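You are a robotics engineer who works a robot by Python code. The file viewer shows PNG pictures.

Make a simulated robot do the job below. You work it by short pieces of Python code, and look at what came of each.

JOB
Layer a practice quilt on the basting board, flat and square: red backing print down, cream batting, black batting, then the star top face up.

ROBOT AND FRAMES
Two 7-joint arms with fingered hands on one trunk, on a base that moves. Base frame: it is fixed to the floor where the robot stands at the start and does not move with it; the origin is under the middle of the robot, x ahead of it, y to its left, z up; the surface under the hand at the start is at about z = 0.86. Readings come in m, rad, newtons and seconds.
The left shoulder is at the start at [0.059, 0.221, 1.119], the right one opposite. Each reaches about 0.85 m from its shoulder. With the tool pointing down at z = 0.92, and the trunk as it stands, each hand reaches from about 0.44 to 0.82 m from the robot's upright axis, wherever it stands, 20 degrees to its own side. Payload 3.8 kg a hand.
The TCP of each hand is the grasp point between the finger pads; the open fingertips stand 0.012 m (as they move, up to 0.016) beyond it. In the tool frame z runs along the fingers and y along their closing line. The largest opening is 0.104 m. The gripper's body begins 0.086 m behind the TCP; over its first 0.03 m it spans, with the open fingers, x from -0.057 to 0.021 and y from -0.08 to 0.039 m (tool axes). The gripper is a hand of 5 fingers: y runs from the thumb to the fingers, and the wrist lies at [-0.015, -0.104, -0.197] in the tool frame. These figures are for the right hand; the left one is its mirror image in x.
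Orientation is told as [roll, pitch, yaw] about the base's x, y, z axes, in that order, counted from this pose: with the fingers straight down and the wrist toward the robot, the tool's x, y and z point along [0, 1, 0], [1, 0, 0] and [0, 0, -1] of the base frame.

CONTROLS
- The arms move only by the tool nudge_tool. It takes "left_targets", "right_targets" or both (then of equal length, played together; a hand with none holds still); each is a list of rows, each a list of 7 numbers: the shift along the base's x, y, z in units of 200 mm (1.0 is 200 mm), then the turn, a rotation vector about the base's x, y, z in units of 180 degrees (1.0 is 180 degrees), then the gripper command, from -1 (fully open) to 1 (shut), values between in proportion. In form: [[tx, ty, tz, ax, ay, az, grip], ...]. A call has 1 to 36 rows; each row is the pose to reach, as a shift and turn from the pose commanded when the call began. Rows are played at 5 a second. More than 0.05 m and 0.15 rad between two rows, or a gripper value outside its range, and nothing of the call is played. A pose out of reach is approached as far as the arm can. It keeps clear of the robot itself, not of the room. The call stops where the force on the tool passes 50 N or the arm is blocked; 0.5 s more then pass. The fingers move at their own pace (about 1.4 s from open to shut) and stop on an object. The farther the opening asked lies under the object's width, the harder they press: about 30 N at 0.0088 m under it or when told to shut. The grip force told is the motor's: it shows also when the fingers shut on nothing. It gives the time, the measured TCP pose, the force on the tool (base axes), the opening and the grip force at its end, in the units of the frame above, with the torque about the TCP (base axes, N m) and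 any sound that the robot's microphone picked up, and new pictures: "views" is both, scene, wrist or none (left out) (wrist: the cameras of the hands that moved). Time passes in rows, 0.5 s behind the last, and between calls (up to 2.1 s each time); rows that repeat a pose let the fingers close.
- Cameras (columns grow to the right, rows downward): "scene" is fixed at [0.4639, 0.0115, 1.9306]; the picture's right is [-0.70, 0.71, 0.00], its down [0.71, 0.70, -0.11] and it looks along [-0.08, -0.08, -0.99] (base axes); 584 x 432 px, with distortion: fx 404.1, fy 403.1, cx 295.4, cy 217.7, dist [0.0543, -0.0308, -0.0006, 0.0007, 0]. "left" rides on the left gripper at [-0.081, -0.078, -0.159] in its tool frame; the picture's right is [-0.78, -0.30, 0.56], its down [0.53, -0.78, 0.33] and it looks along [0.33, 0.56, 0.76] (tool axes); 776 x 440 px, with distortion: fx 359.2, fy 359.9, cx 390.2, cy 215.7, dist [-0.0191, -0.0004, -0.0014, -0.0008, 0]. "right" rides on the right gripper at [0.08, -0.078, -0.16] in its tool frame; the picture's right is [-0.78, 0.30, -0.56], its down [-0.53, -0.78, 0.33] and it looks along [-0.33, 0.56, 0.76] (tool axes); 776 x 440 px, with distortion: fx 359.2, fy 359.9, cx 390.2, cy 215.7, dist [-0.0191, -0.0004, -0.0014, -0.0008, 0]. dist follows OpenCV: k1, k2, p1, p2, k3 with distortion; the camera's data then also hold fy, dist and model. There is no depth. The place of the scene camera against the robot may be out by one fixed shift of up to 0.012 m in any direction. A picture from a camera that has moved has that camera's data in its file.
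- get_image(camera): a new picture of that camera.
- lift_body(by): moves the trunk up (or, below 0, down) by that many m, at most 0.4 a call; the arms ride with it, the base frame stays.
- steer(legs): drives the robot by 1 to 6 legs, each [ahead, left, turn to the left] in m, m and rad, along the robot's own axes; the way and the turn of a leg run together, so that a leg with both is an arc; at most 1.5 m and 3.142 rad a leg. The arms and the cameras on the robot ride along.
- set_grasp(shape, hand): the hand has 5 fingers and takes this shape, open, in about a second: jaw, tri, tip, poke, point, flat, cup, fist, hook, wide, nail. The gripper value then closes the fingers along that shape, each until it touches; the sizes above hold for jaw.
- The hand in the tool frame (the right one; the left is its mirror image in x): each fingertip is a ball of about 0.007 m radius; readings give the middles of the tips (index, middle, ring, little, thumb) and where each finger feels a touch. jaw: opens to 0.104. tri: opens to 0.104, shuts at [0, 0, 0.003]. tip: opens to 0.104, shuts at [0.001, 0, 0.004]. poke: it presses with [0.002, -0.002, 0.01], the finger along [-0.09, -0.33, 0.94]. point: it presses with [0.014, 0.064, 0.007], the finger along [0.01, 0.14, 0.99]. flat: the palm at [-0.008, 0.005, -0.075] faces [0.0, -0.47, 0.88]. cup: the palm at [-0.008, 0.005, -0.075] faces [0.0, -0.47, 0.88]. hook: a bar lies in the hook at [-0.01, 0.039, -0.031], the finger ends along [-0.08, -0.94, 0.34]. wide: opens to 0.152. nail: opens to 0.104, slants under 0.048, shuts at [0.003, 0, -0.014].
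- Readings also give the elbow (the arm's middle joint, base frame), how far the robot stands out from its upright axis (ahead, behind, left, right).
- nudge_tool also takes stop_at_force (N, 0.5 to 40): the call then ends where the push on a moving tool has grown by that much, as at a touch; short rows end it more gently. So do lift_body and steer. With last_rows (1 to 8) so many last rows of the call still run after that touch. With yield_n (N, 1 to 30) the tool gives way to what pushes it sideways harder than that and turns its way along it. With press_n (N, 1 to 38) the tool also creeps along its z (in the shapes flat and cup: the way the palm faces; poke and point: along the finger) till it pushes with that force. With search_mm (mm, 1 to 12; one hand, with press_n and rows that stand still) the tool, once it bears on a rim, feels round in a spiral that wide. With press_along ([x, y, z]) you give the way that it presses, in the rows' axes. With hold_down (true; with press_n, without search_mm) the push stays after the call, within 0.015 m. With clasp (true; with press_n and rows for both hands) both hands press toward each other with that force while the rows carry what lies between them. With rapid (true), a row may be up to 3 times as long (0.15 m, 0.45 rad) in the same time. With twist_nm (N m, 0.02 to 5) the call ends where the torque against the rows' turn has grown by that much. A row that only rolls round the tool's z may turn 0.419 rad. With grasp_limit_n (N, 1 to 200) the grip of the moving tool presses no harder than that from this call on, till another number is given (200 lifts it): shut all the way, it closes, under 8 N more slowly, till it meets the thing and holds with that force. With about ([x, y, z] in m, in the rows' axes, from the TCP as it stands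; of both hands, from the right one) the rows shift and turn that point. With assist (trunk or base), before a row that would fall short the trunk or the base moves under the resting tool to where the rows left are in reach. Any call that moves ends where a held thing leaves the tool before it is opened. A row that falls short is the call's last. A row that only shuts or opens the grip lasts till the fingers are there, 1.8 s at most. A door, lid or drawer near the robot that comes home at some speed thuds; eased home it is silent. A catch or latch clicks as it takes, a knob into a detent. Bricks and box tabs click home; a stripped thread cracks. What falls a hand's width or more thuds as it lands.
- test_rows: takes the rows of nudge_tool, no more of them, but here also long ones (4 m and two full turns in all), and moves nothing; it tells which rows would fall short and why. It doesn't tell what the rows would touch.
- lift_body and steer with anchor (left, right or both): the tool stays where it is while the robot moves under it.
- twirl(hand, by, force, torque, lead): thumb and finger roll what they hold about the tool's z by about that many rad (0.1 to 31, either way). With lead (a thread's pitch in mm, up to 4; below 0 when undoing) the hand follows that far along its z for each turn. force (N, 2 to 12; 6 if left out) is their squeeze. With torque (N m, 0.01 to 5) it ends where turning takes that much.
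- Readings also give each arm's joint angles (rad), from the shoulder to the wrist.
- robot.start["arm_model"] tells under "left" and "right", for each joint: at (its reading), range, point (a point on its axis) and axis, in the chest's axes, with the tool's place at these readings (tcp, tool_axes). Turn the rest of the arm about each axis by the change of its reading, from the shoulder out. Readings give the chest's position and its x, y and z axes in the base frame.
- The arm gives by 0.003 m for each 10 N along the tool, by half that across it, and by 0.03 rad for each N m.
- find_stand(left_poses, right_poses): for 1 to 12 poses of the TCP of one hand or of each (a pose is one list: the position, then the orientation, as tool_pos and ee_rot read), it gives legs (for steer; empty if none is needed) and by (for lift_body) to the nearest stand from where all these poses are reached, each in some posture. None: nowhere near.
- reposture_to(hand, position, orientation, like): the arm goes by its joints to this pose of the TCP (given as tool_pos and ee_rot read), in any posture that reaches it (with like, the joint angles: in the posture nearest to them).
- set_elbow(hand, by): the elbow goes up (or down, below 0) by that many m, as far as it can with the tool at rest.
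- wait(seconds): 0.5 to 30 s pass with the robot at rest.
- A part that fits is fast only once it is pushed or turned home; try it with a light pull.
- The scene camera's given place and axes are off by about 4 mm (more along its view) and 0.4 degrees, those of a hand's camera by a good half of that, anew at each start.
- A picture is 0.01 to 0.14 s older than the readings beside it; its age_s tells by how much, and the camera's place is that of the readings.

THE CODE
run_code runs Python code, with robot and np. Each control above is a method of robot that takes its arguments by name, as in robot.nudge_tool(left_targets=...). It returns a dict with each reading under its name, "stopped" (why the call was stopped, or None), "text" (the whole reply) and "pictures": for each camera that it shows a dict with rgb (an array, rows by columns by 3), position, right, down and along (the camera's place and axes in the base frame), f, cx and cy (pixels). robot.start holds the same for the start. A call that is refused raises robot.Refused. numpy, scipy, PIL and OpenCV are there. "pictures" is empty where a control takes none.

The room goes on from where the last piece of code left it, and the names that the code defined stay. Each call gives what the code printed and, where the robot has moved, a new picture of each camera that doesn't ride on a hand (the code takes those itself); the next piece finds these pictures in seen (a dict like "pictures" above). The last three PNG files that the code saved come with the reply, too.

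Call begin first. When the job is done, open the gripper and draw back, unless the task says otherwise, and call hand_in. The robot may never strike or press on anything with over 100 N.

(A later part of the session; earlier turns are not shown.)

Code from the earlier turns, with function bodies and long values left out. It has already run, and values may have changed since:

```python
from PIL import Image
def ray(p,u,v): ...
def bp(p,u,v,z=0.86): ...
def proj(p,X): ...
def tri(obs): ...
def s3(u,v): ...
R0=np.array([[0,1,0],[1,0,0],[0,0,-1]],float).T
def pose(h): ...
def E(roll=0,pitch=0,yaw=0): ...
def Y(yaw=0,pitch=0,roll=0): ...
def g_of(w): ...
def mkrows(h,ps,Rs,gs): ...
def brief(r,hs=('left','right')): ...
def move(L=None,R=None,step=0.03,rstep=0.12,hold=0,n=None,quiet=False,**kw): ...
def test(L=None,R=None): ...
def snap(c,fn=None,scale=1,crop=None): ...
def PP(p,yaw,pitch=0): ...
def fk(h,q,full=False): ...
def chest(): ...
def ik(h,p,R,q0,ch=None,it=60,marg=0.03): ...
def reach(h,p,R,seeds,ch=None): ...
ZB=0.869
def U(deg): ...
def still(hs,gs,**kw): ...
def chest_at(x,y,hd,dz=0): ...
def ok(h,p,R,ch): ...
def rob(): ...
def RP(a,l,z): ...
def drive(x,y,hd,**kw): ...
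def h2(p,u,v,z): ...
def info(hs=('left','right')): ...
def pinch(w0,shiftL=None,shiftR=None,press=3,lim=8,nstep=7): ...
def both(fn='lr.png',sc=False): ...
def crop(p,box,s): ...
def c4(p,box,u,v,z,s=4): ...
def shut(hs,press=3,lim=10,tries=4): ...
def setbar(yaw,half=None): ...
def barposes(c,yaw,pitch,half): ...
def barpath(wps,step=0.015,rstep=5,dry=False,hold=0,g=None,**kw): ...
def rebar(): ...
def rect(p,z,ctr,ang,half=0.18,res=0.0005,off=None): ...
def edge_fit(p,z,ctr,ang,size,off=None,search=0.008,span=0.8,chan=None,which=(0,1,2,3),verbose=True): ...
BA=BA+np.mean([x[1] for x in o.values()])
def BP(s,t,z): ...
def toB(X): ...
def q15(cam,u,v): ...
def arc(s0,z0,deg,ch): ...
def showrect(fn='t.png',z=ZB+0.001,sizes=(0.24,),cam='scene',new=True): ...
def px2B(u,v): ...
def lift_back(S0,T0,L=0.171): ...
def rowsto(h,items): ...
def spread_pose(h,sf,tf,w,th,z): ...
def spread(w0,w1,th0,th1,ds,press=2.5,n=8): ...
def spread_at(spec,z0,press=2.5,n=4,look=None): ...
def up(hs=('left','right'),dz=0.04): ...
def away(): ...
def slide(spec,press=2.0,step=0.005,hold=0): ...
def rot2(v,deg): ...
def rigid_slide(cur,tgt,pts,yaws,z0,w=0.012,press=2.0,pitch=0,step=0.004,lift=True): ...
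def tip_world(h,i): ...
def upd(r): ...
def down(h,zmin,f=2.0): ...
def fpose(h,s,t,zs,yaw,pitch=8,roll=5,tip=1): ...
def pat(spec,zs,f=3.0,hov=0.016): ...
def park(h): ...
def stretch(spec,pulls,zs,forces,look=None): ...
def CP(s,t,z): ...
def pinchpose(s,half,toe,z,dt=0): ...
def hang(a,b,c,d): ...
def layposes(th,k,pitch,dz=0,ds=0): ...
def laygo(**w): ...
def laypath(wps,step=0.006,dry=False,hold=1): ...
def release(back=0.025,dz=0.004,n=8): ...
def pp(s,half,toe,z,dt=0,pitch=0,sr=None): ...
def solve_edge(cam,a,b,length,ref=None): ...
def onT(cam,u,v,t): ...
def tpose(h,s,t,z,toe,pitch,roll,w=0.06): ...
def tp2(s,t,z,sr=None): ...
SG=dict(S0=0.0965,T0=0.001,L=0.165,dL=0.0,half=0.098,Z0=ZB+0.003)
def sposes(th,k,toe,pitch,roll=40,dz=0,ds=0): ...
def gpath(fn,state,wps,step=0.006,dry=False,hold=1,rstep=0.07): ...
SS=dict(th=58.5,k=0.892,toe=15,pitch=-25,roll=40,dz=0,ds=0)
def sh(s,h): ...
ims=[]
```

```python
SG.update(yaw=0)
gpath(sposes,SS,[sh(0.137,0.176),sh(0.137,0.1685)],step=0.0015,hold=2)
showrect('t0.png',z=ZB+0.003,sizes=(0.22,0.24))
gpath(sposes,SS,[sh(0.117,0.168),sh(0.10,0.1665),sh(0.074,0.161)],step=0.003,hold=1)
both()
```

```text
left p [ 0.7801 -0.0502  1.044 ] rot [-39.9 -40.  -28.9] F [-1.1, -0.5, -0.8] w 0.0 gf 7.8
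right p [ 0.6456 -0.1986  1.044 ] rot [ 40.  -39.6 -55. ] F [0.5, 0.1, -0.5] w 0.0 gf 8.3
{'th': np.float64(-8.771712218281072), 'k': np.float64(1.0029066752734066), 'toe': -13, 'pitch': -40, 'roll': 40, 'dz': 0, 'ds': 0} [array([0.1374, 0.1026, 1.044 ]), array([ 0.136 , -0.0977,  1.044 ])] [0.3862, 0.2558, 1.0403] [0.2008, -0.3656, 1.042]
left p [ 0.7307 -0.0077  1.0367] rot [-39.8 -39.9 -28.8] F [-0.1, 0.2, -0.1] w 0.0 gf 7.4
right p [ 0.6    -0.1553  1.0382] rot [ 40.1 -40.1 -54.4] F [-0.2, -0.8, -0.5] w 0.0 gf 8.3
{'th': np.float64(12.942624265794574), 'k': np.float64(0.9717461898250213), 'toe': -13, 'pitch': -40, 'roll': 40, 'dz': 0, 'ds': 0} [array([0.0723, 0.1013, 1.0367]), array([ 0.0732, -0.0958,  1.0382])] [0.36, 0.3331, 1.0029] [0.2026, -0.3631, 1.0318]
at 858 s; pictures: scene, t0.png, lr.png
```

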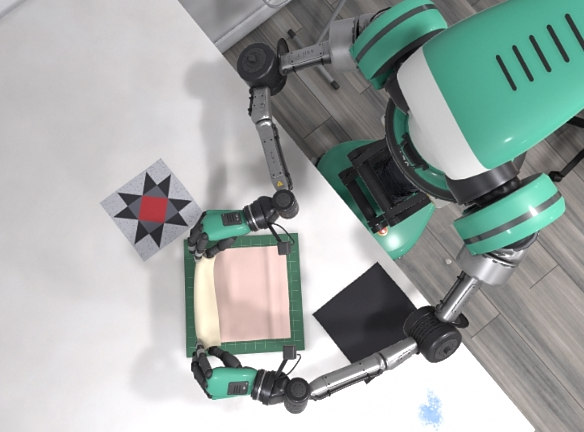

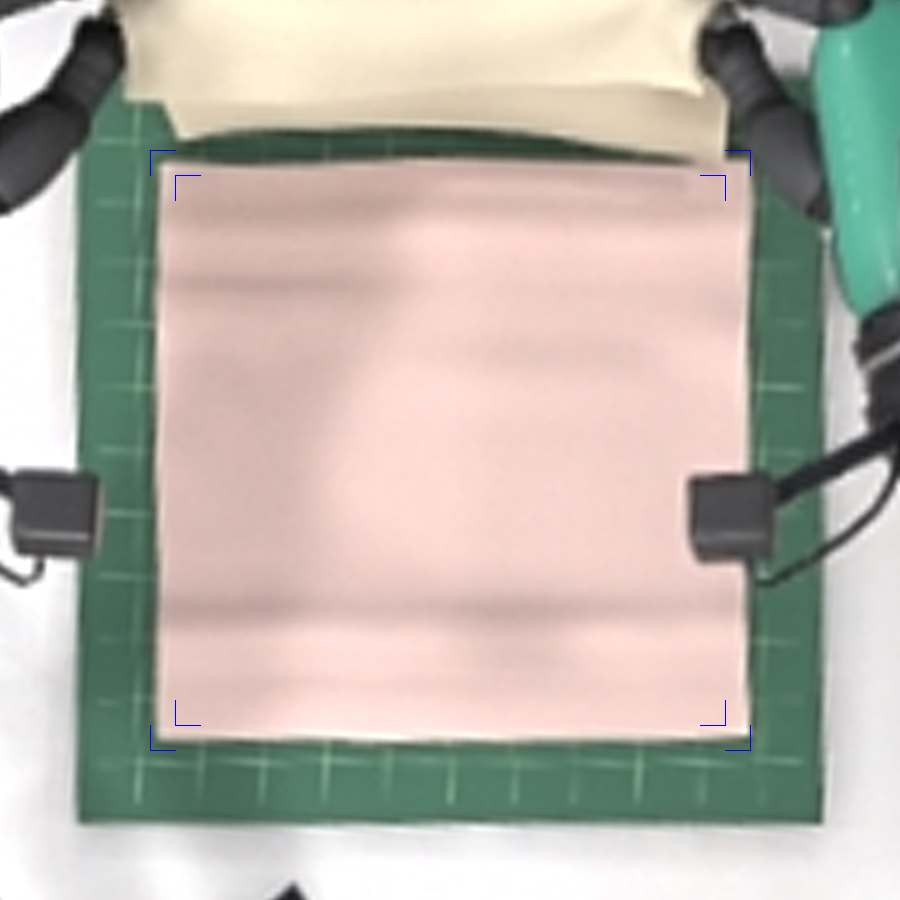

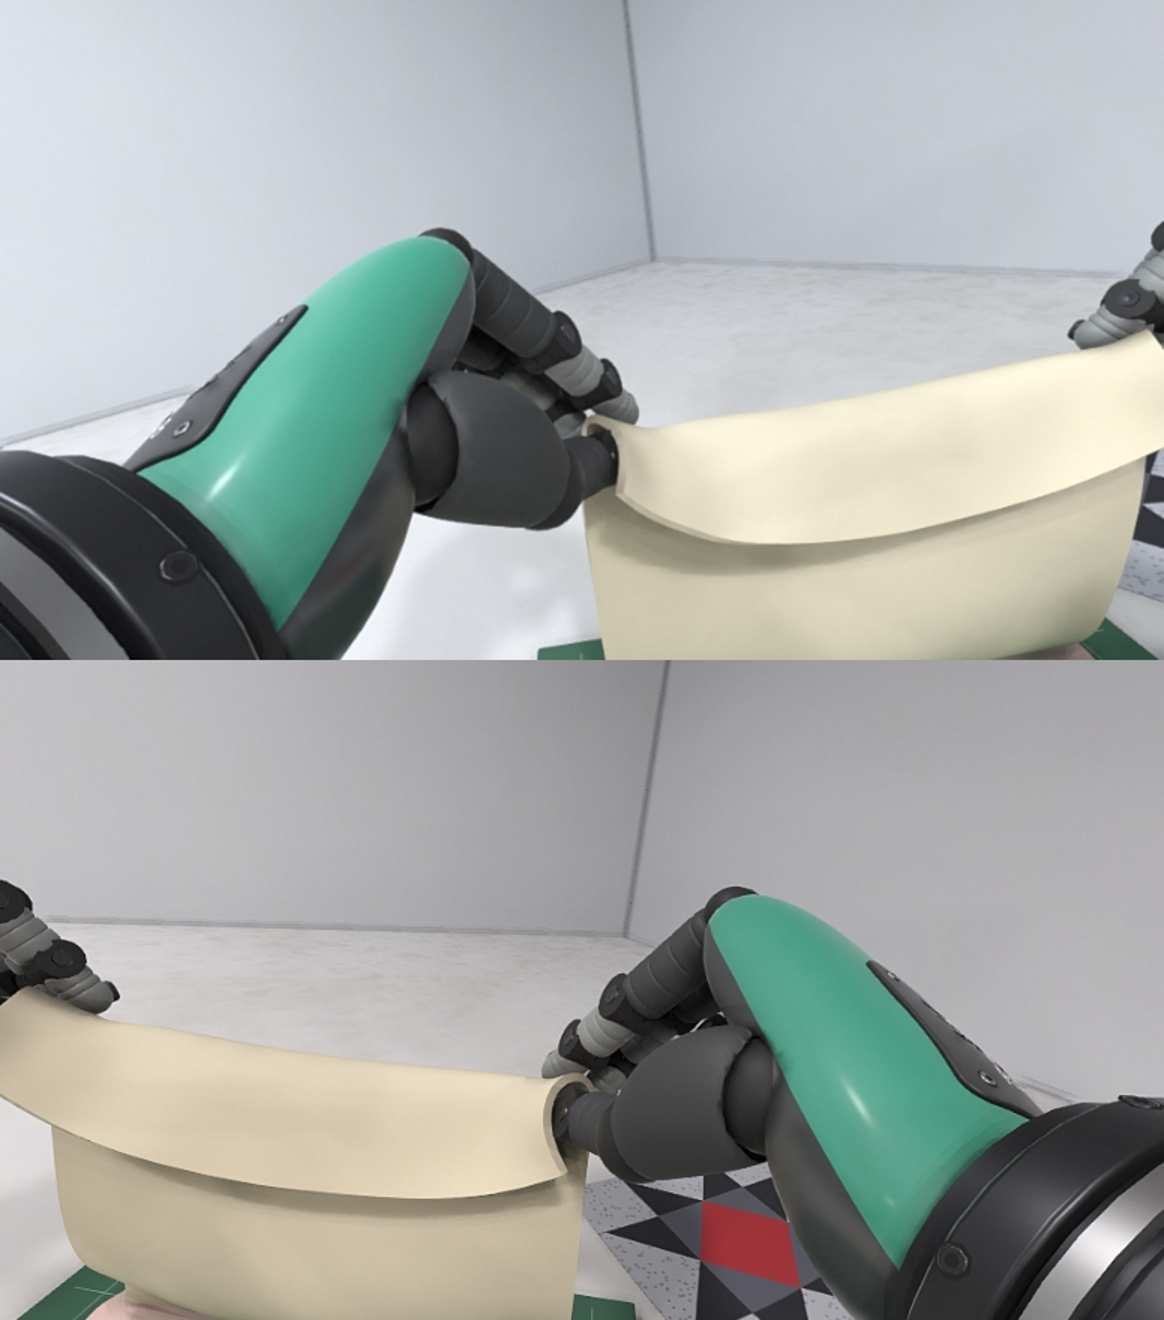

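```python
gpath(sposes,SS,[dict(th=28,k=0.925,ds=0.003,toe=-4,pitch=-35),dict(th=46,k=0.885,toe=5,pitch=-30)],step=0.005,hold=1)
showrect('t.png',z=ZB+0.004,sizes=(0.22,0.24));
```

```text
left p [0.681  0.0343 0.982 ] rot [-40.  -30.1 -46.5] F [-0.4, 0.1, 0.3] w 0.0 gf 8.1
right p [ 0.5502 -0.113   0.9806] rot [ 39.9 -30.  -37. ] F [0.0, 0.0, 0.6] w 0.0 gf 8.5
{'th': 46, 'k': 0.885, 'toe': 5, 'pitch': -30, 'roll': 40, 'dz': 0, 'ds': 0.003} [array([0.0072, 0.0995, 0.982 ]), array([ 0.0078, -0.0975,  0.9806])] [0.3569, 0.3337, 1.0062] [0.1548, -0.3977, 1.0217]
at 862 s; pictures: scene, t.png
```

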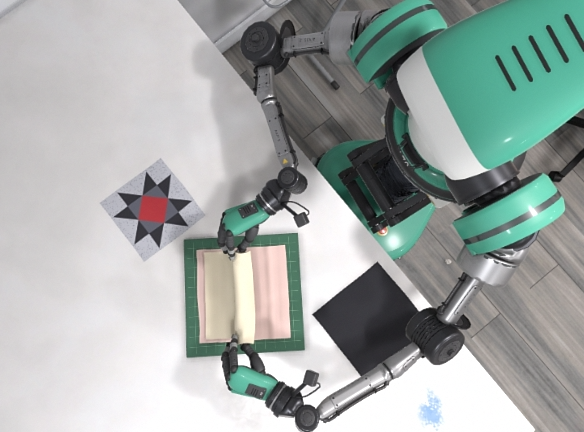

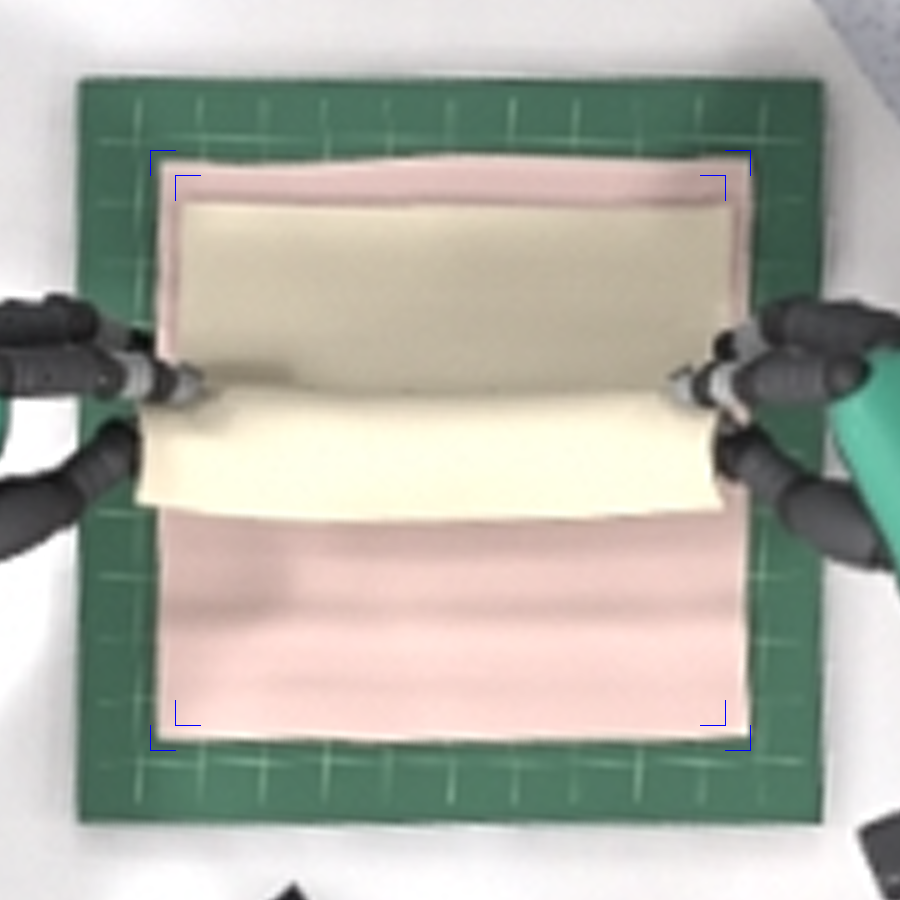

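```python
both(); info()
```

```text
left w 0.0 gf 8.1 idx [-0.0069, 0.0039, 0.0045] mid [0.0105, 0.0003, 0.0057] th [-0.0001, -0.0091, 0.0044] elb [0.3569, 0.3337, 1.0062]
right w 0.0 gf 8.5 idx [0.0064, 0.0036, 0.0037] mid [-0.0112, 0.002, 0.0043] th [0.0007, -0.0097, 0.004] elb [0.1548, -0.3977, 1.0217]
at 862 s; pictures: lr.png
```

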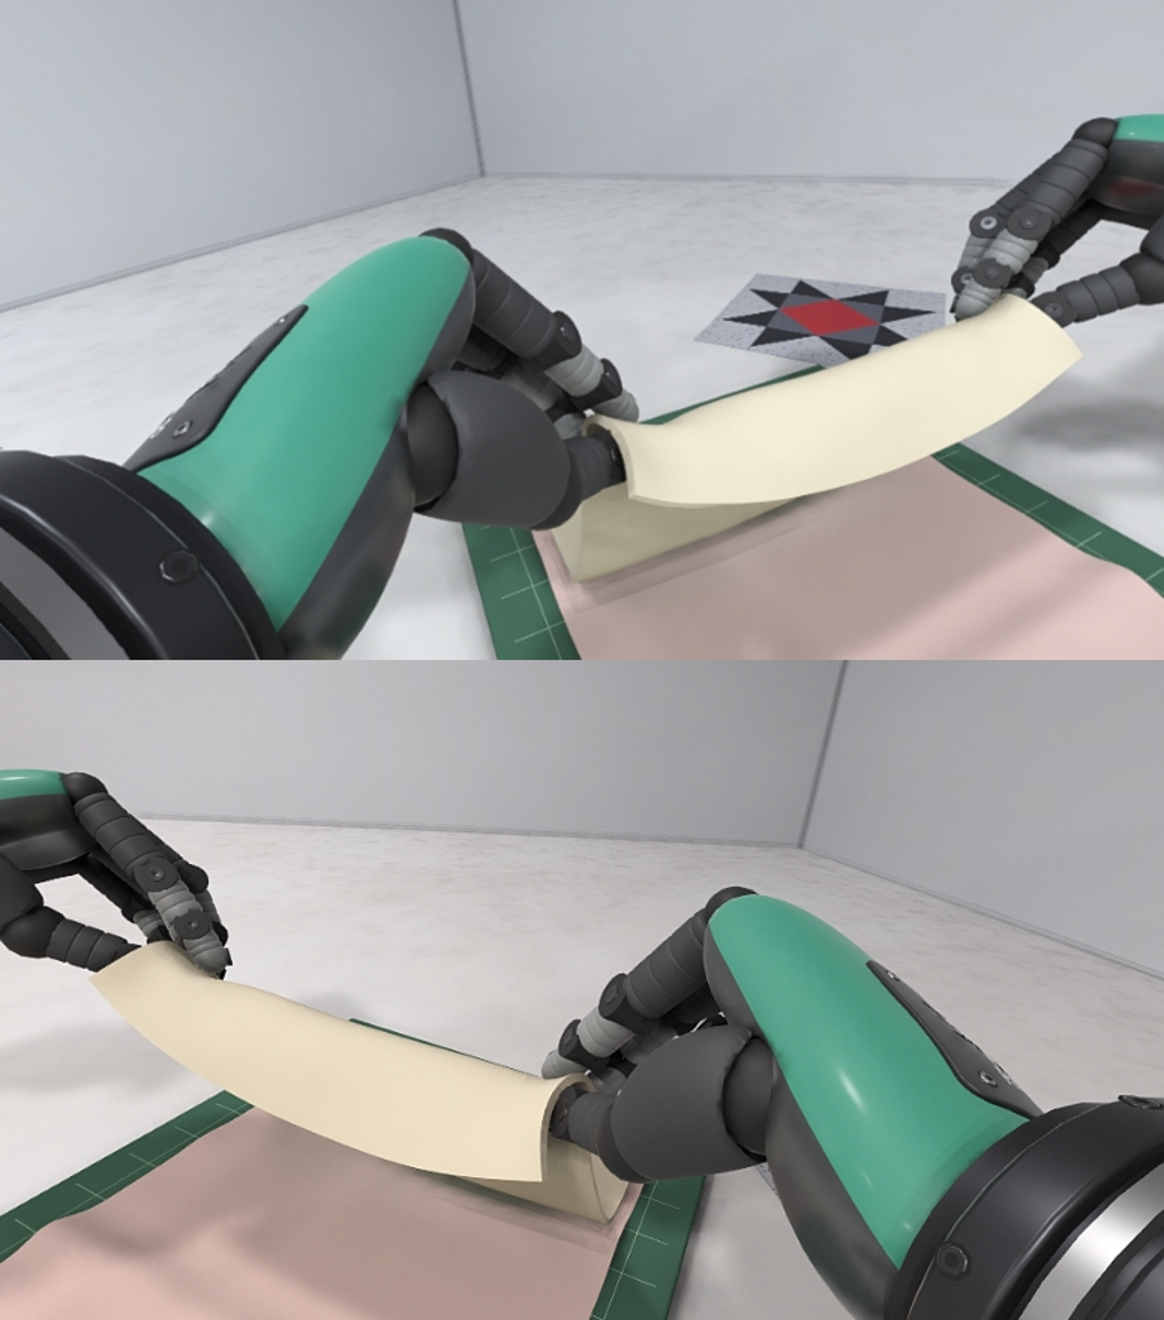

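```python
gpath(sposes,SS,[dict(th=28,k=0.90,toe=-4,pitch=-35,ds=0),dict(th=14,k=0.955,toe=-11,pitch=-38),dict(th=5,k=1.0,dz=0.010,toe=-13,pitch=-40)],step=0.006,hold=0)
SS.update(sh(0.111-0.170*np.sin(np.radians(5)),0.010+0.170*np.cos(np.radians(5))))
SG.update(T0=0.003)
gpath(sposes,SS,[sh(0.137,0.178)],step=0.002,hold=6)
robot.wait(seconds=2)
gpath(sposes,SS,[sh(0.137,0.1645)],step=0.0015,hold=2)
showrect('t0.png',z=ZB+0.003,sizes=(0.22,0.24))
gpath(sposes,SS,[sh(0.117,0.1645),sh(0.10,0.163),sh(0.074,0.1575)],step=0.003,hold=1)
both()
```

```text
left p [ 0.7482 -0.0249  1.056 ] rot [-40.  -40.2 -28.8] F [-0.4, -0.5, 0.1] w 0.0 gf 8.0
right p [ 0.6164 -0.1719  1.0567] rot [ 40.2 -39.9 -54.6] F [0.6, -0.7, 0.4] w 0.0 gf 7.8
{'th': 5, 'k': 1.0, 'toe': -13, 'pitch': -40, 'roll': 40, 'dz': 0.01, 'ds': 0} [array([0.0968, 0.1002, 1.056 ]), array([ 0.0965, -0.0973,  1.0567])] [0.3695, 0.307, 1.0169] [0.2069, -0.3659, 1.0458]
left p [ 0.7794 -0.0484  1.0531] rot [-40.  -40.2 -28.8] F [-0.2, 0.0, -0.5] w 0.0 gf 8.0
right p [ 0.6469 -0.1951  1.0534] rot [ 40.2 -39.9 -55.2] F [-1.0, -0.1, -0.1] w 0.0 gf 8.1
{'th': np.float64(-8.310277167524198), 'k': np.float64(1.0581697327891226), 'toe': -13, 'pitch': -40, 'roll': 40, 'dz': 0, 'ds': 0} [array([0.1357, 0.1034, 1.0531]), array([ 0.1347, -0.0942,  1.0534])] [0.3873, 0.2582, 1.0407] [0.2071, -0.3649, 1.0475]
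left p [ 0.779  -0.0518  1.0414] rot [-39.9 -39.6 -28.8] F [-0.1, -0.5, -0.5] w 0.0 gf 8.1
right p [ 0.6485 -0.1978  1.0399] rot [ 39.5 -39.9 -54.3] F [-0.5, 0.8, -0.9] w 0.0 gf 7.4
{'th': np.float64(-8.98156929931154), 'k': np.float64(0.9796590396204359), 'toe': -13, 'pitch': -40, 'roll': 40, 'dz': 0, 'ds': 0} [array([0.1377, 0.1006, 1.0414]), array([ 0.1376, -0.0952,  1.0399])] [0.3857, 0.2576, 1.0369] [0.2009, -0.3695, 1.0456]
left p [ 0.7329 -0.008   1.034 ] rot [-40.  -40.2 -28.6] F [-0.2, -0.7, -0.1] w 0.0 gf 7.7
right p [ 0.5998 -0.1561  1.0342] rot [ 40.2 -40.3 -54.7] F [0.7, -0.4, -0.3] w 0.0 gf 7.9
{'th': np.float64(13.220241813215589), 'k': np.float64(0.9516921734886679), 'toe': -13, 'pitch': -40, 'roll': 40, 'dz': 0, 'ds': 0} [array([0.0741, 0.1026, 1.034 ]), array([ 0.0735, -0.0965,  1.0342])] [0.3577, 0.3286, 0.9993] [0.2001, -0.3627, 1.0293]
at 882 s; pictures: scene, t0.png, lr.png
```

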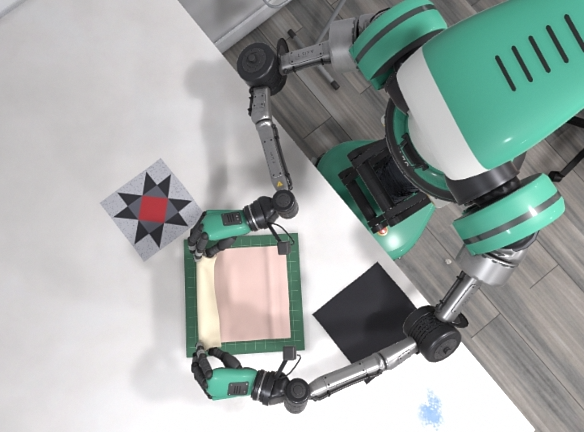

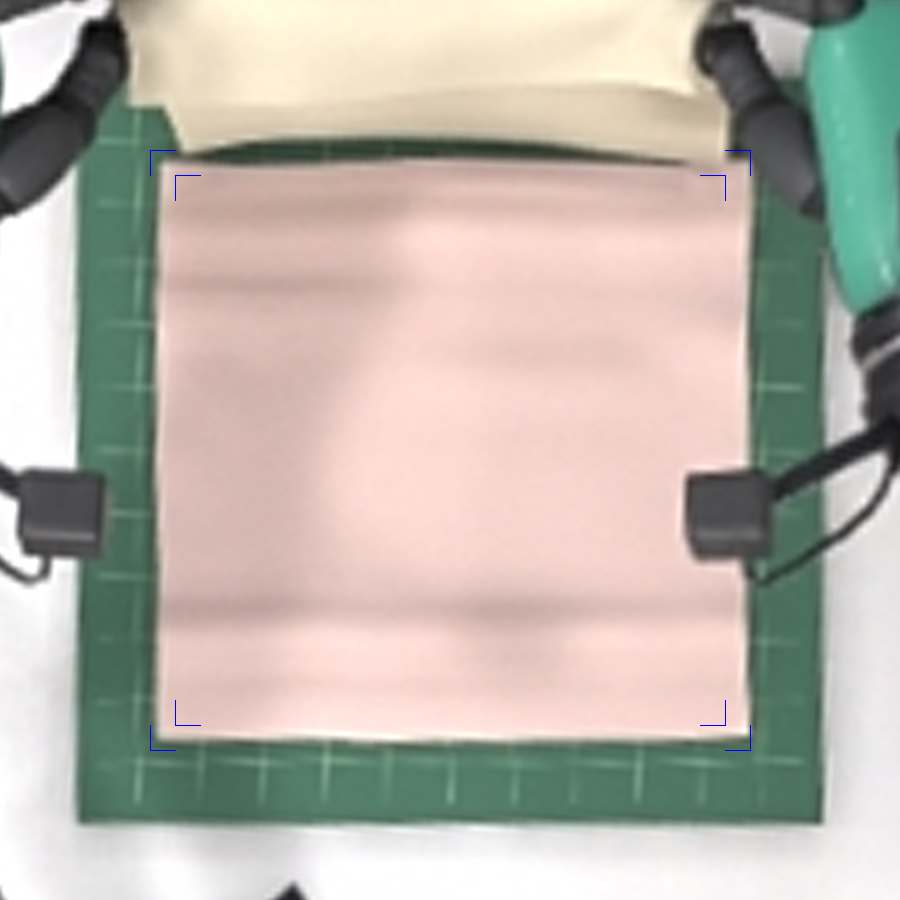

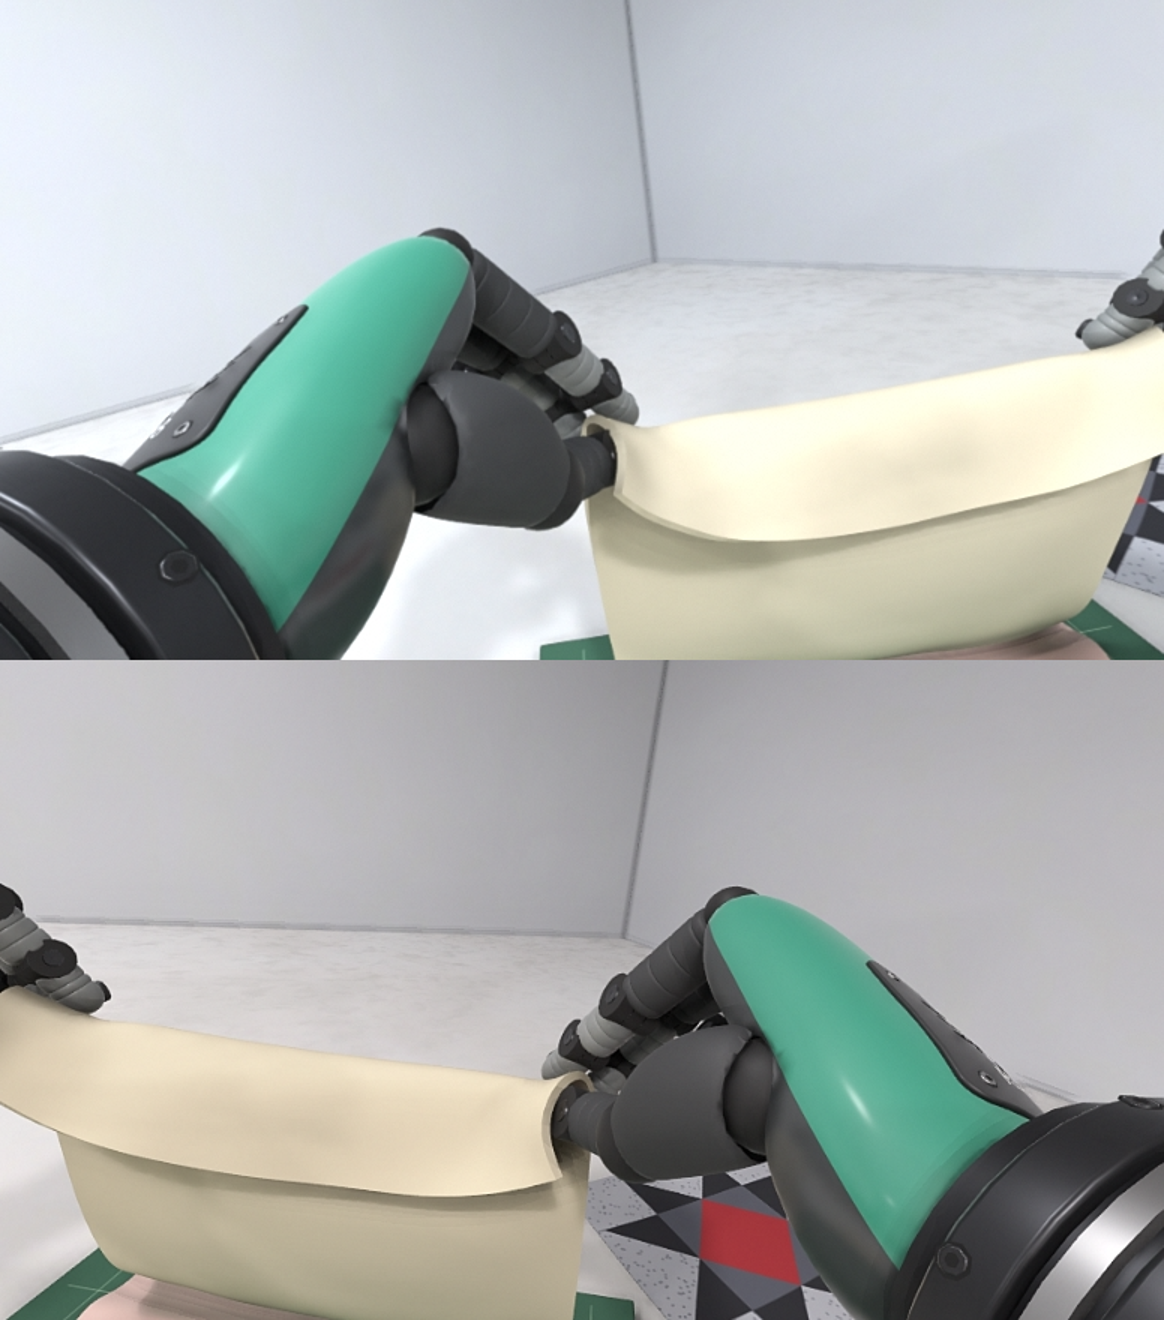

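```python
gpath(sposes,SS,[dict(th=28,k=0.915,ds=0.003,toe=-4,pitch=-35),dict(th=46,k=0.875,toe=5,pitch=-30)],step=0.005,hold=1)
showrect('t.png',z=ZB+0.004,sizes=(0.22,0.24));
```

```text
left p [0.6818 0.0343 0.9783] rot [-39.8 -29.7 -47.1] F [-0.9, 0.2, -1.2] w 0.0 gf 8.3
right p [ 0.5523 -0.1125  0.9801] rot [ 39.9 -29.9 -37. ] F [0.0, 0.0, -0.3] w 0.0 gf 7.6
{'th': 46, 'k': 0.875, 'toe': 5, 'pitch': -30, 'roll': 40, 'dz': 0, 'ds': 0.003} [array([0.0078, 0.1001, 0.9783]), array([ 0.0091, -0.0957,  0.9801])] [0.3575, 0.3336, 1.0042] [0.1569, -0.3954, 1.0199]
at 886 s; pictures: scene, t.png
```

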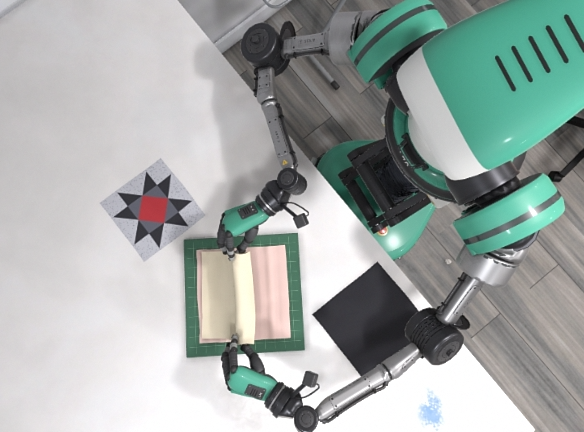

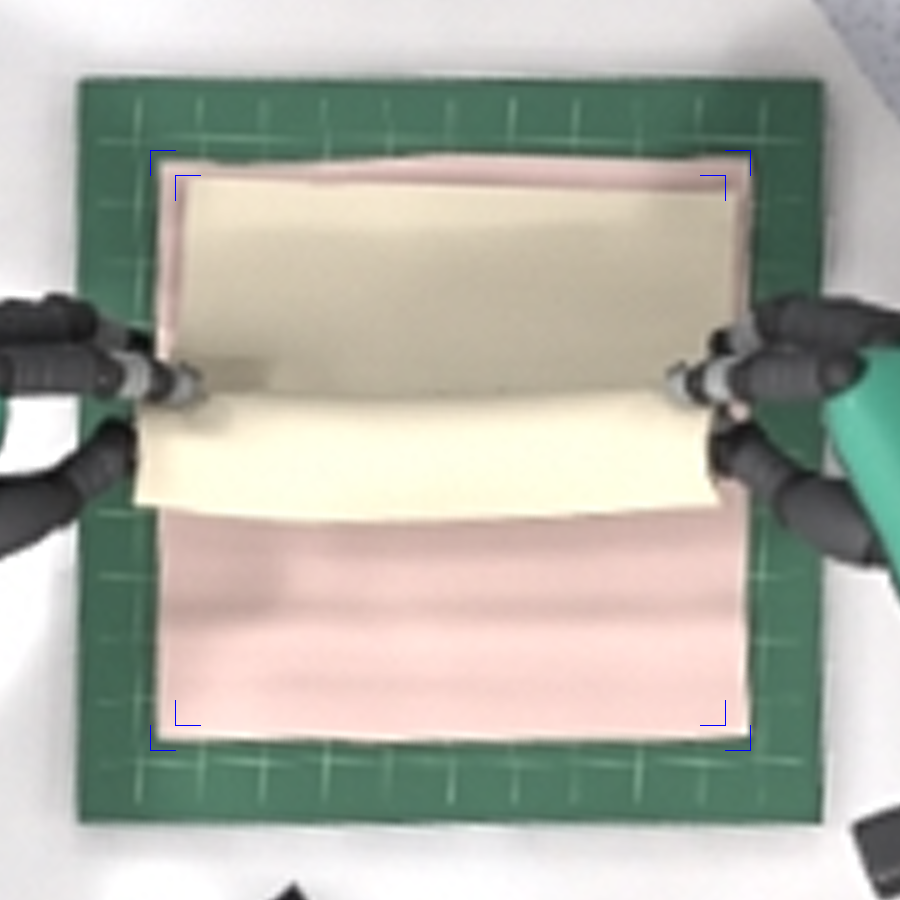

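```python
def sposes(th,k,toe,pitch,roll=40,dz=0,ds=0,dS=0):
    out=[]
    for h,sg in(('left',1),('right',-1)):
        ch=SG['L']*k+sg*SG['dL']/2
        s=SG['S0']+ds-ch*np.sin(np.radians(th))+sg*dS/2; z=SG['Z0']+dz+ch*np.cos(np.radians(th))
        R=Y(BA-sg*toe)*Y(0,pitch)*Y(0,0,-sg*roll)
        off=R.as_matrix()@R0@np.array([0,-0.003,0.004])
        out.append((BP(s,SG['T0']+sg*SG['half'],z)-off,R))
    return out
SS['dS']=0
gpath(sposes,SS,[dict(th=28,k=0.91,toe=-4,pitch=-35,ds=0),dict(th=14,k=0.955,toe=-11,pitch=-38),dict(th=5,k=1.0,dz=0.010,toe=-13,pitch=-40)],step=0.006,hold=0)
SS.update(sh(0.111-0.170*np.sin(np.radians(5)),0.010+0.170*np.cos(np.radians(5))))
SG.update(T0=0.004)
gpath(sposes,SS,[dict(sh(0.142,0.178),dS=-0.005)],step=0.002,hold=6)
robot.wait(seconds=2)
gpath(sposes,SS,[sh(0.142,0.1635)],step=0.0015,hold=2)
showrect('t0.png',z=ZB+0.003,sizes=(0.22,0.24))
gpath(sposes,SS,[sh(0.120,0.1635),dict(sh(0.103,0.162),dS=-0.003),dict(sh(0.077,0.1565),dS=-0.001)],step=0.003,hold=1)
both()
```

```text
left p [ 0.7486 -0.0227  1.0572] rot [-40.4 -40.3 -28.6] F [-0.3, -0.6, 1.0] w 0.0 gf 7.5
right p [ 0.6167 -0.1705  1.0544] rot [ 39.8 -39.9 -54.8] F [1.4, 0.1, -0.4] w 0.0 gf 8.1
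{'th': 5, 'k': 1.0, 'toe': -13, 'pitch': -40, 'roll': 40, 'dz': 0.01, 'ds': 0, 'dS': 0} [array([0.0956, 0.1021, 1.0572]), array([ 0.0957, -0.096 ,  1.0544])] [0.3706, 0.3053, 1.0181] [0.2043, -0.3647, 1.0426]
left p [ 0.7819 -0.0512  1.0535] rot [-39.6 -40.  -29.1] F [0.2, -0.3, -0.2] w 0.0 gf 8.0
right p [ 0.6545 -0.2017  1.0554] rot [ 40.5 -40.2 -55.2] F [-0.1, 0.2, 0.6] w 0.0 gf 8.2
{'th': np.float64(-9.879390579509119), 'k': np.float64(1.0628192579580524), 'toe': -13, 'pitch': -40, 'roll': 40, 'dz': 0, 'ds': 0, 'dS': -0.005} [array([0.1394, 0.103 , 1.0535]), array([ 0.1447, -0.0941,  1.0554])] [0.3917, 0.2506, 1.0469] [0.2068, -0.3649, 1.0464]
left p [ 0.7816 -0.051   1.0403] rot [-40.2 -39.8 -28.7] F [0.1, -0.4, -0.5] w 0.0 gf 8.2
right p [ 0.6527 -0.2022  1.0396] rot [ 39.8 -39.8 -54.3] F [-0.7, 0.1, -0.5] w 0.0 gf 7.8
{'th': np.float64(-10.735980988351303), 'k': np.float64(0.978899353680795), 'toe': -13, 'pitch': -40, 'roll': 40, 'dz': 0, 'ds': 0, 'dS': -0.005} [array([0.1391, 0.103 , 1.0403]), array([ 0.1437, -0.0957,  1.0396])] [0.3868, 0.2547, 1.0386] [0.2028, -0.3663, 1.038]
left p [ 0.7346 -0.0086  1.033 ] rot [-40.2 -39.8 -28.7] F [-0.1, 0.0, -0.5] w 0.0 gf 8.3
right p [ 0.6031 -0.157   1.0329] rot [ 39.9 -39.8 -54.7] F [0.6, 0.4, -0.1] w 0.0 gf 8.2
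{'th': np.float64(12.257173810240586), 'k': np.float64(0.9420630015885019), 'toe': -13, 'pitch': -40, 'roll': 40, 'dz': 0, 'ds': 0, 'dS': -0.001} [array([0.0758, 0.1033, 1.033 ]), array([ 0.0766, -0.095 ,  1.0329])] [0.3587, 0.3263, 1.0027] [0.2009, -0.363, 1.0319]
at 907 s; pictures: scene, t0.png, lr.png
```

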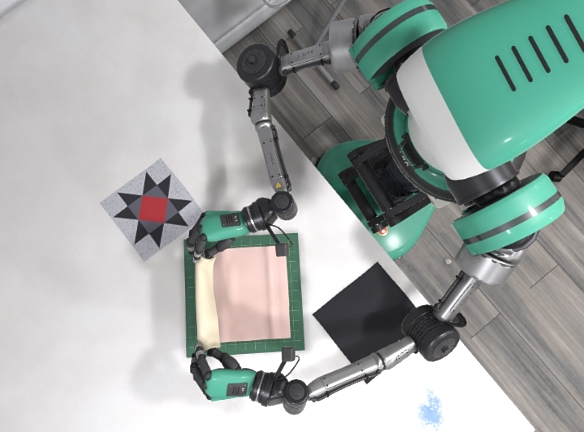

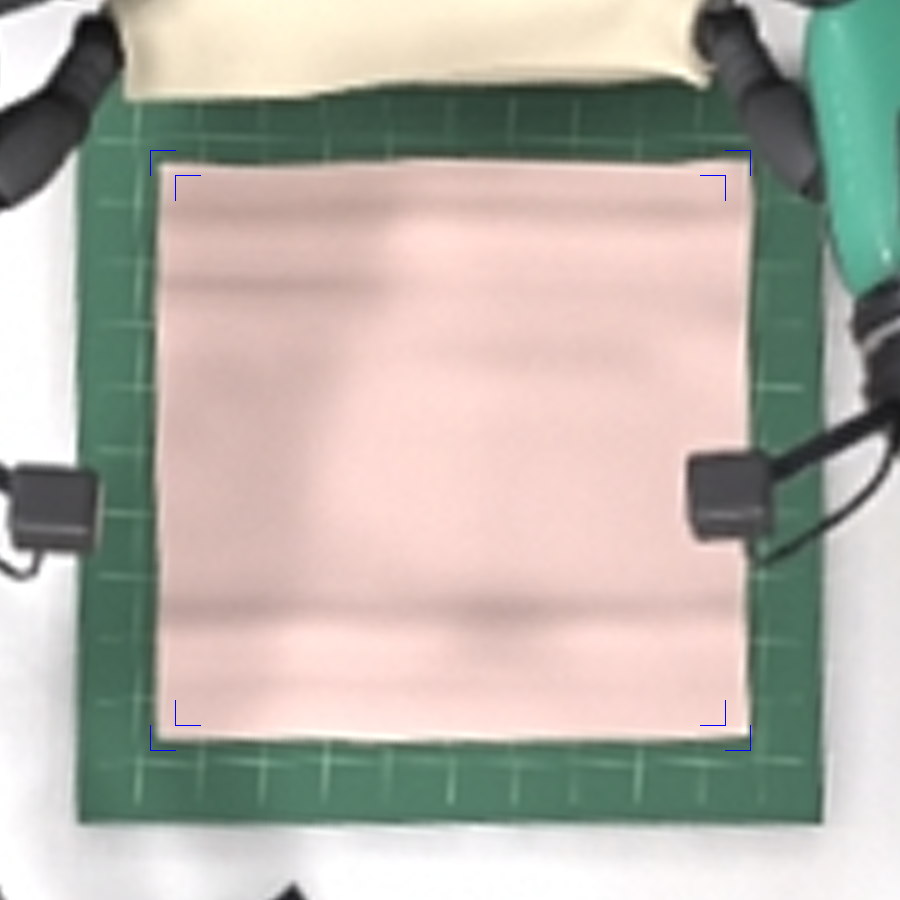

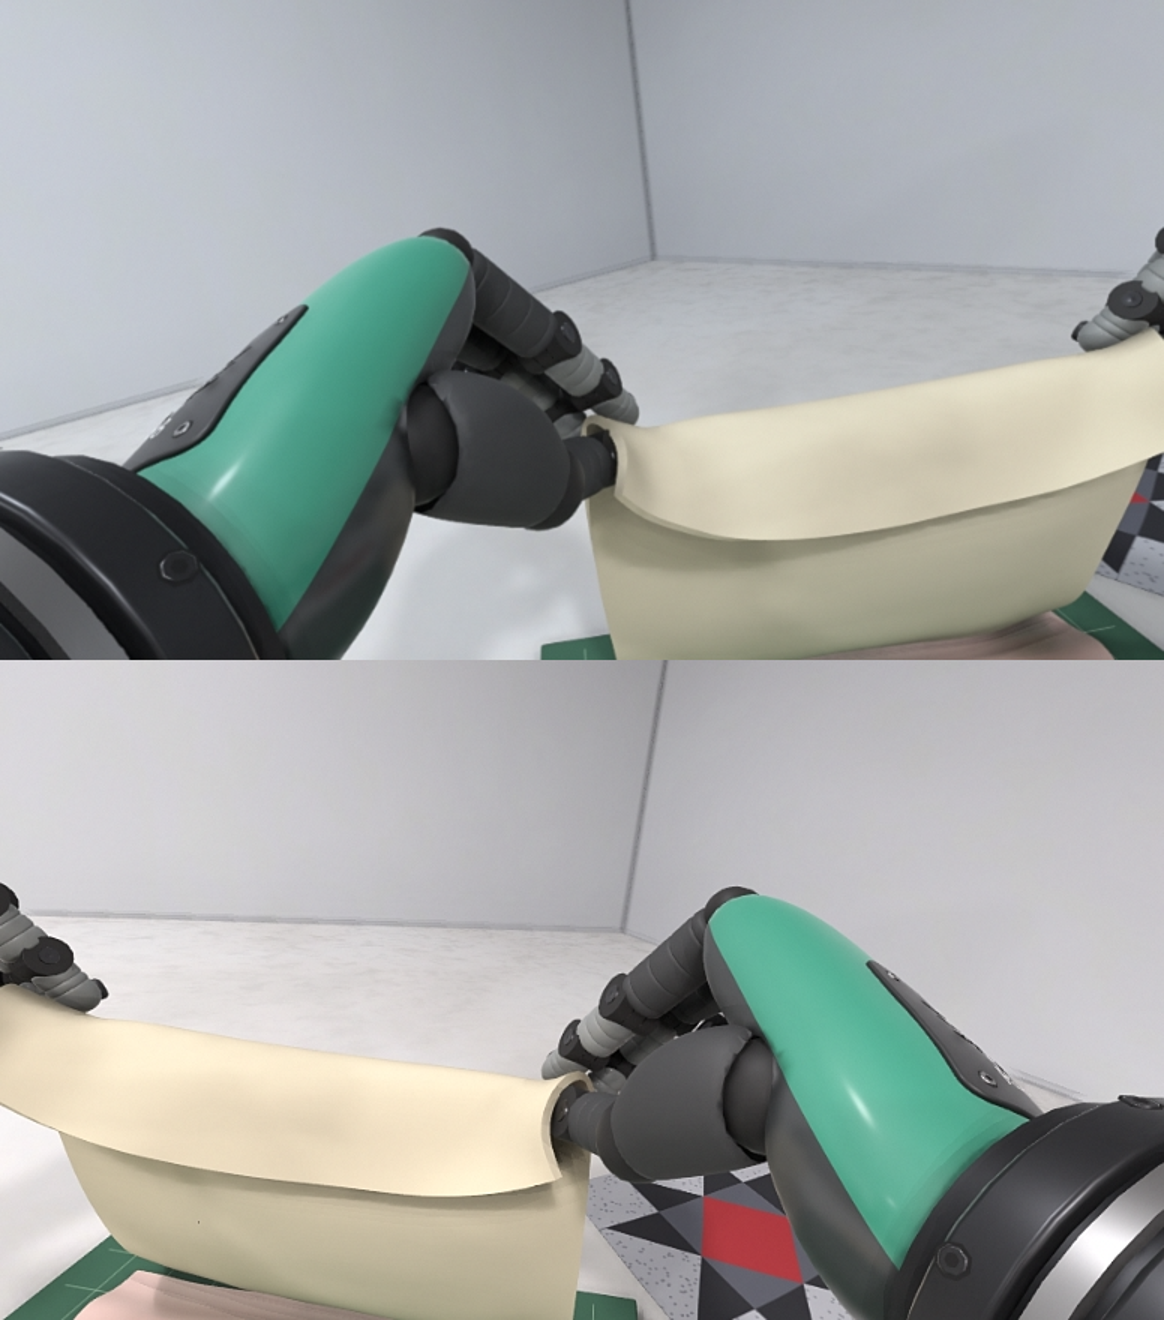

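```python
gpath(sposes,SS,[dict(th=28,k=0.915,ds=0.005,toe=-4,pitch=-35,dS=0),dict(th=46,k=0.875,toe=5,pitch=-30)],step=0.005,hold=1)
showrect('t.png',z=ZB+0.004,sizes=(0.22,0.24));both()
```

```text
left p [0.6858 0.034  0.9802] rot [-39.6 -30.5 -46.7] F [-0.2, -0.1, 0.0] w 0.0 gf 8.3
right p [ 0.553  -0.1112  0.9805] rot [ 39.8 -30.2 -36.8] F [0.0, -0.6, -0.6] w 0.0 gf 7.7
{'th': 46, 'k': 0.875, 'toe': 5, 'pitch': -30, 'roll': 40, 'dz': 0, 'ds': 0.005, 'dS': 0} [array([0.011 , 0.1025, 0.9802]), array([ 0.0087, -0.0943,  0.9805])] [0.3605, 0.335, 1.0042] [0.1568, -0.3973, 1.0182]
at 911 s; pictures: scene, t.png, lr.png
```

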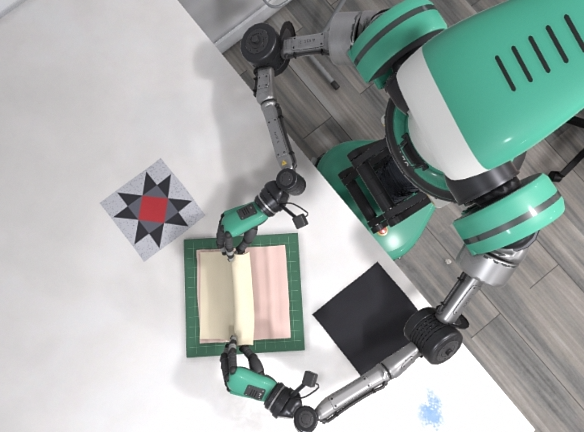

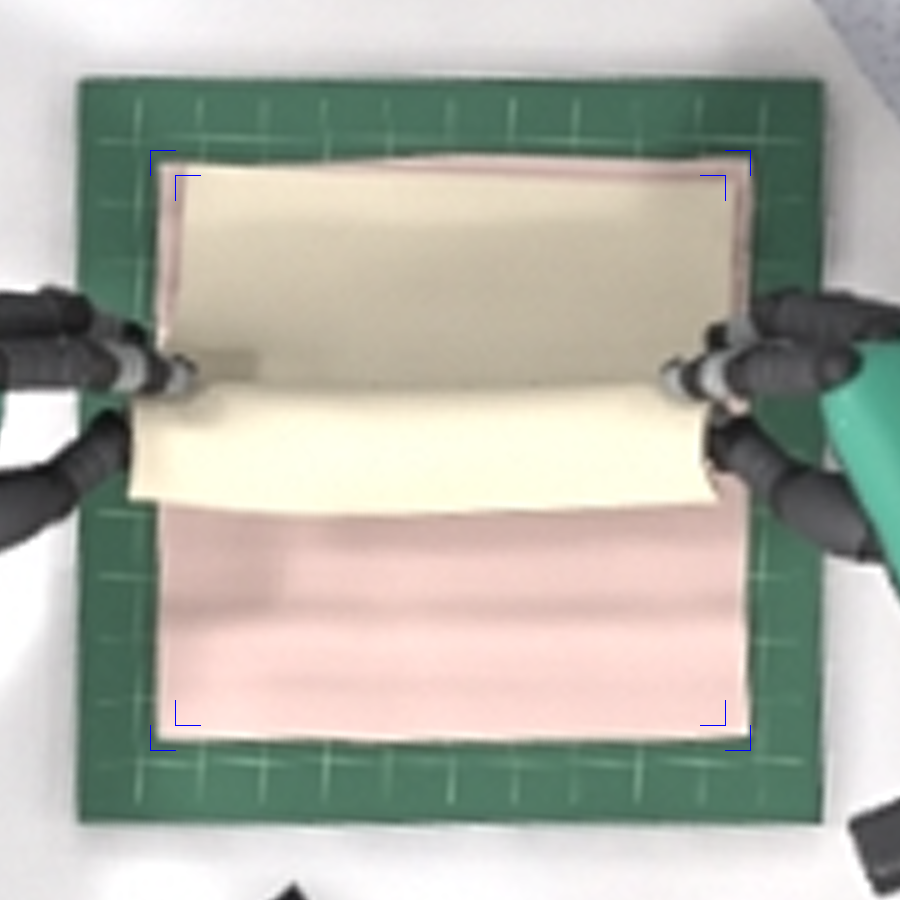

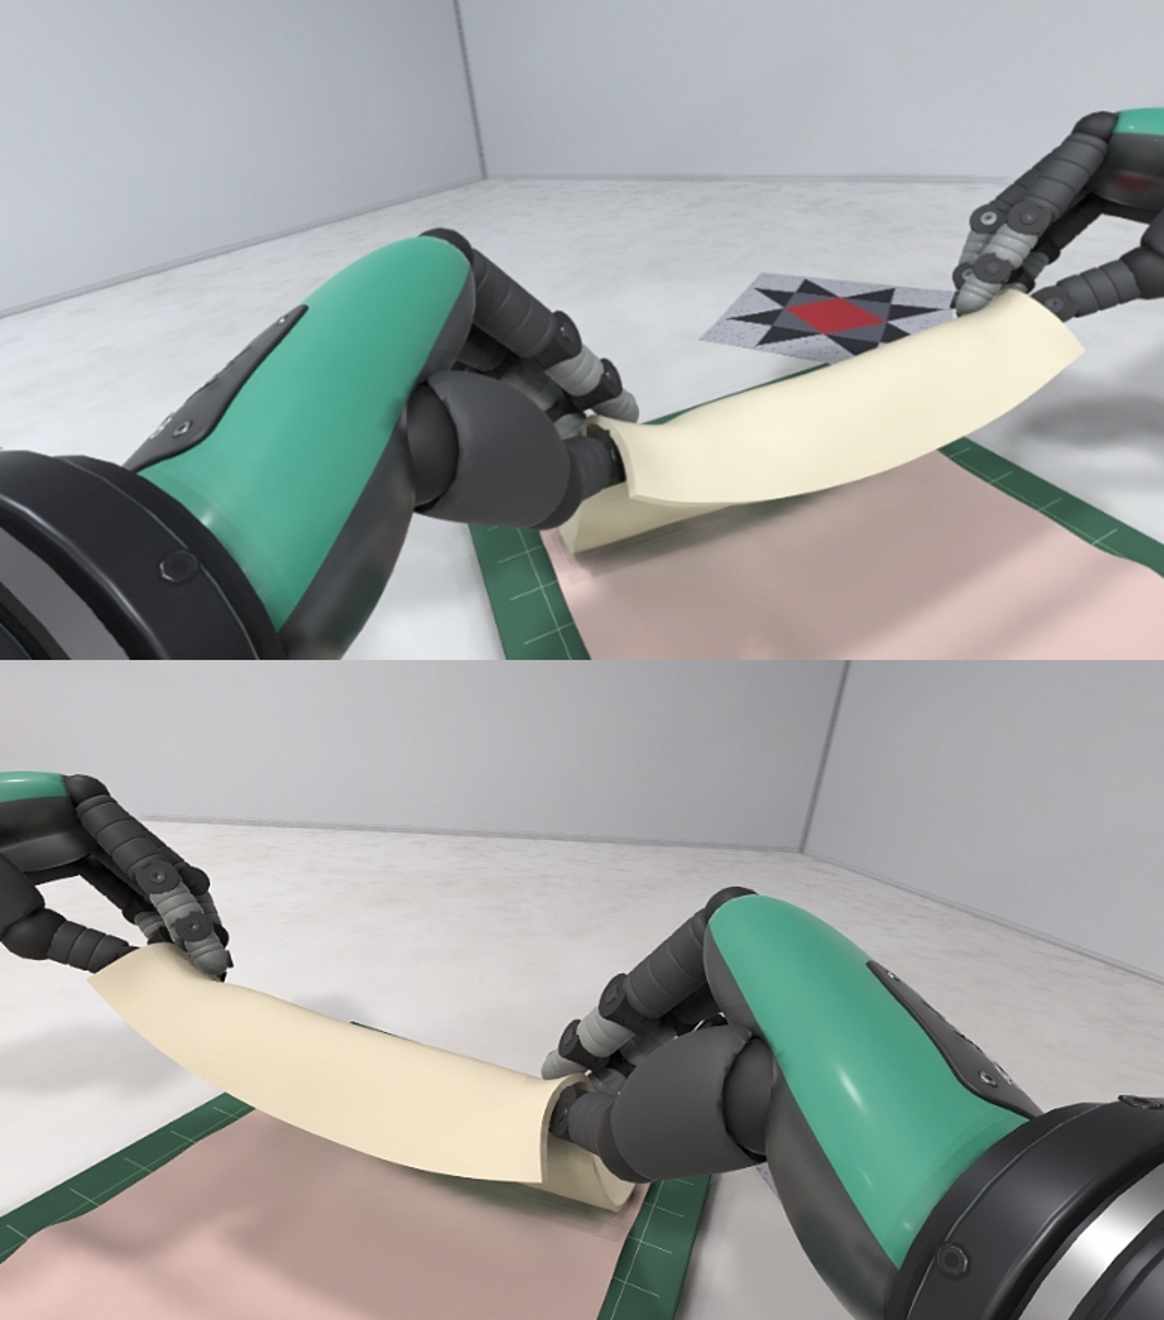

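```python
SG.update(T0=0.002)
gpath(sposes,SS,[dict(sh(-0.014,0.075),toe=10,pitch=-27,dS=-0.002),dict(sh(-0.036,0.040),toe=12,pitch=-25,dS=-0.003)],step=0.004,hold=1)
showrect('t.png',z=ZB+0.004,sizes=(0.22,0.24));both()
```

```text
left p [0.6485 0.064  0.9149] rot [-39.9 -24.9 -53.6] F [0.7, 0.9, -0.2] w 0.0 gf 8.1
right p [ 0.5221 -0.0866  0.9147] rot [ 40.1 -25.2 -29.7] F [0.1, 0.7, -0.4] w 0.0 gf 8.2
{'th': np.float64(74.77786677373157), 'k': np.float64(0.8961470776469042), 'toe': 12, 'pitch': -25, 'roll': 40, 'dz': 0, 'ds': 0, 'dS': -0.003} [array([-0.0368,  0.1   ,  0.9149]), array([-0.0307, -0.0965,  0.9147])] [0.3461, 0.344, 0.9949] [0.1341, -0.4034, 0.9996]
at 916 s; pictures: scene, t.png, lr.png
```

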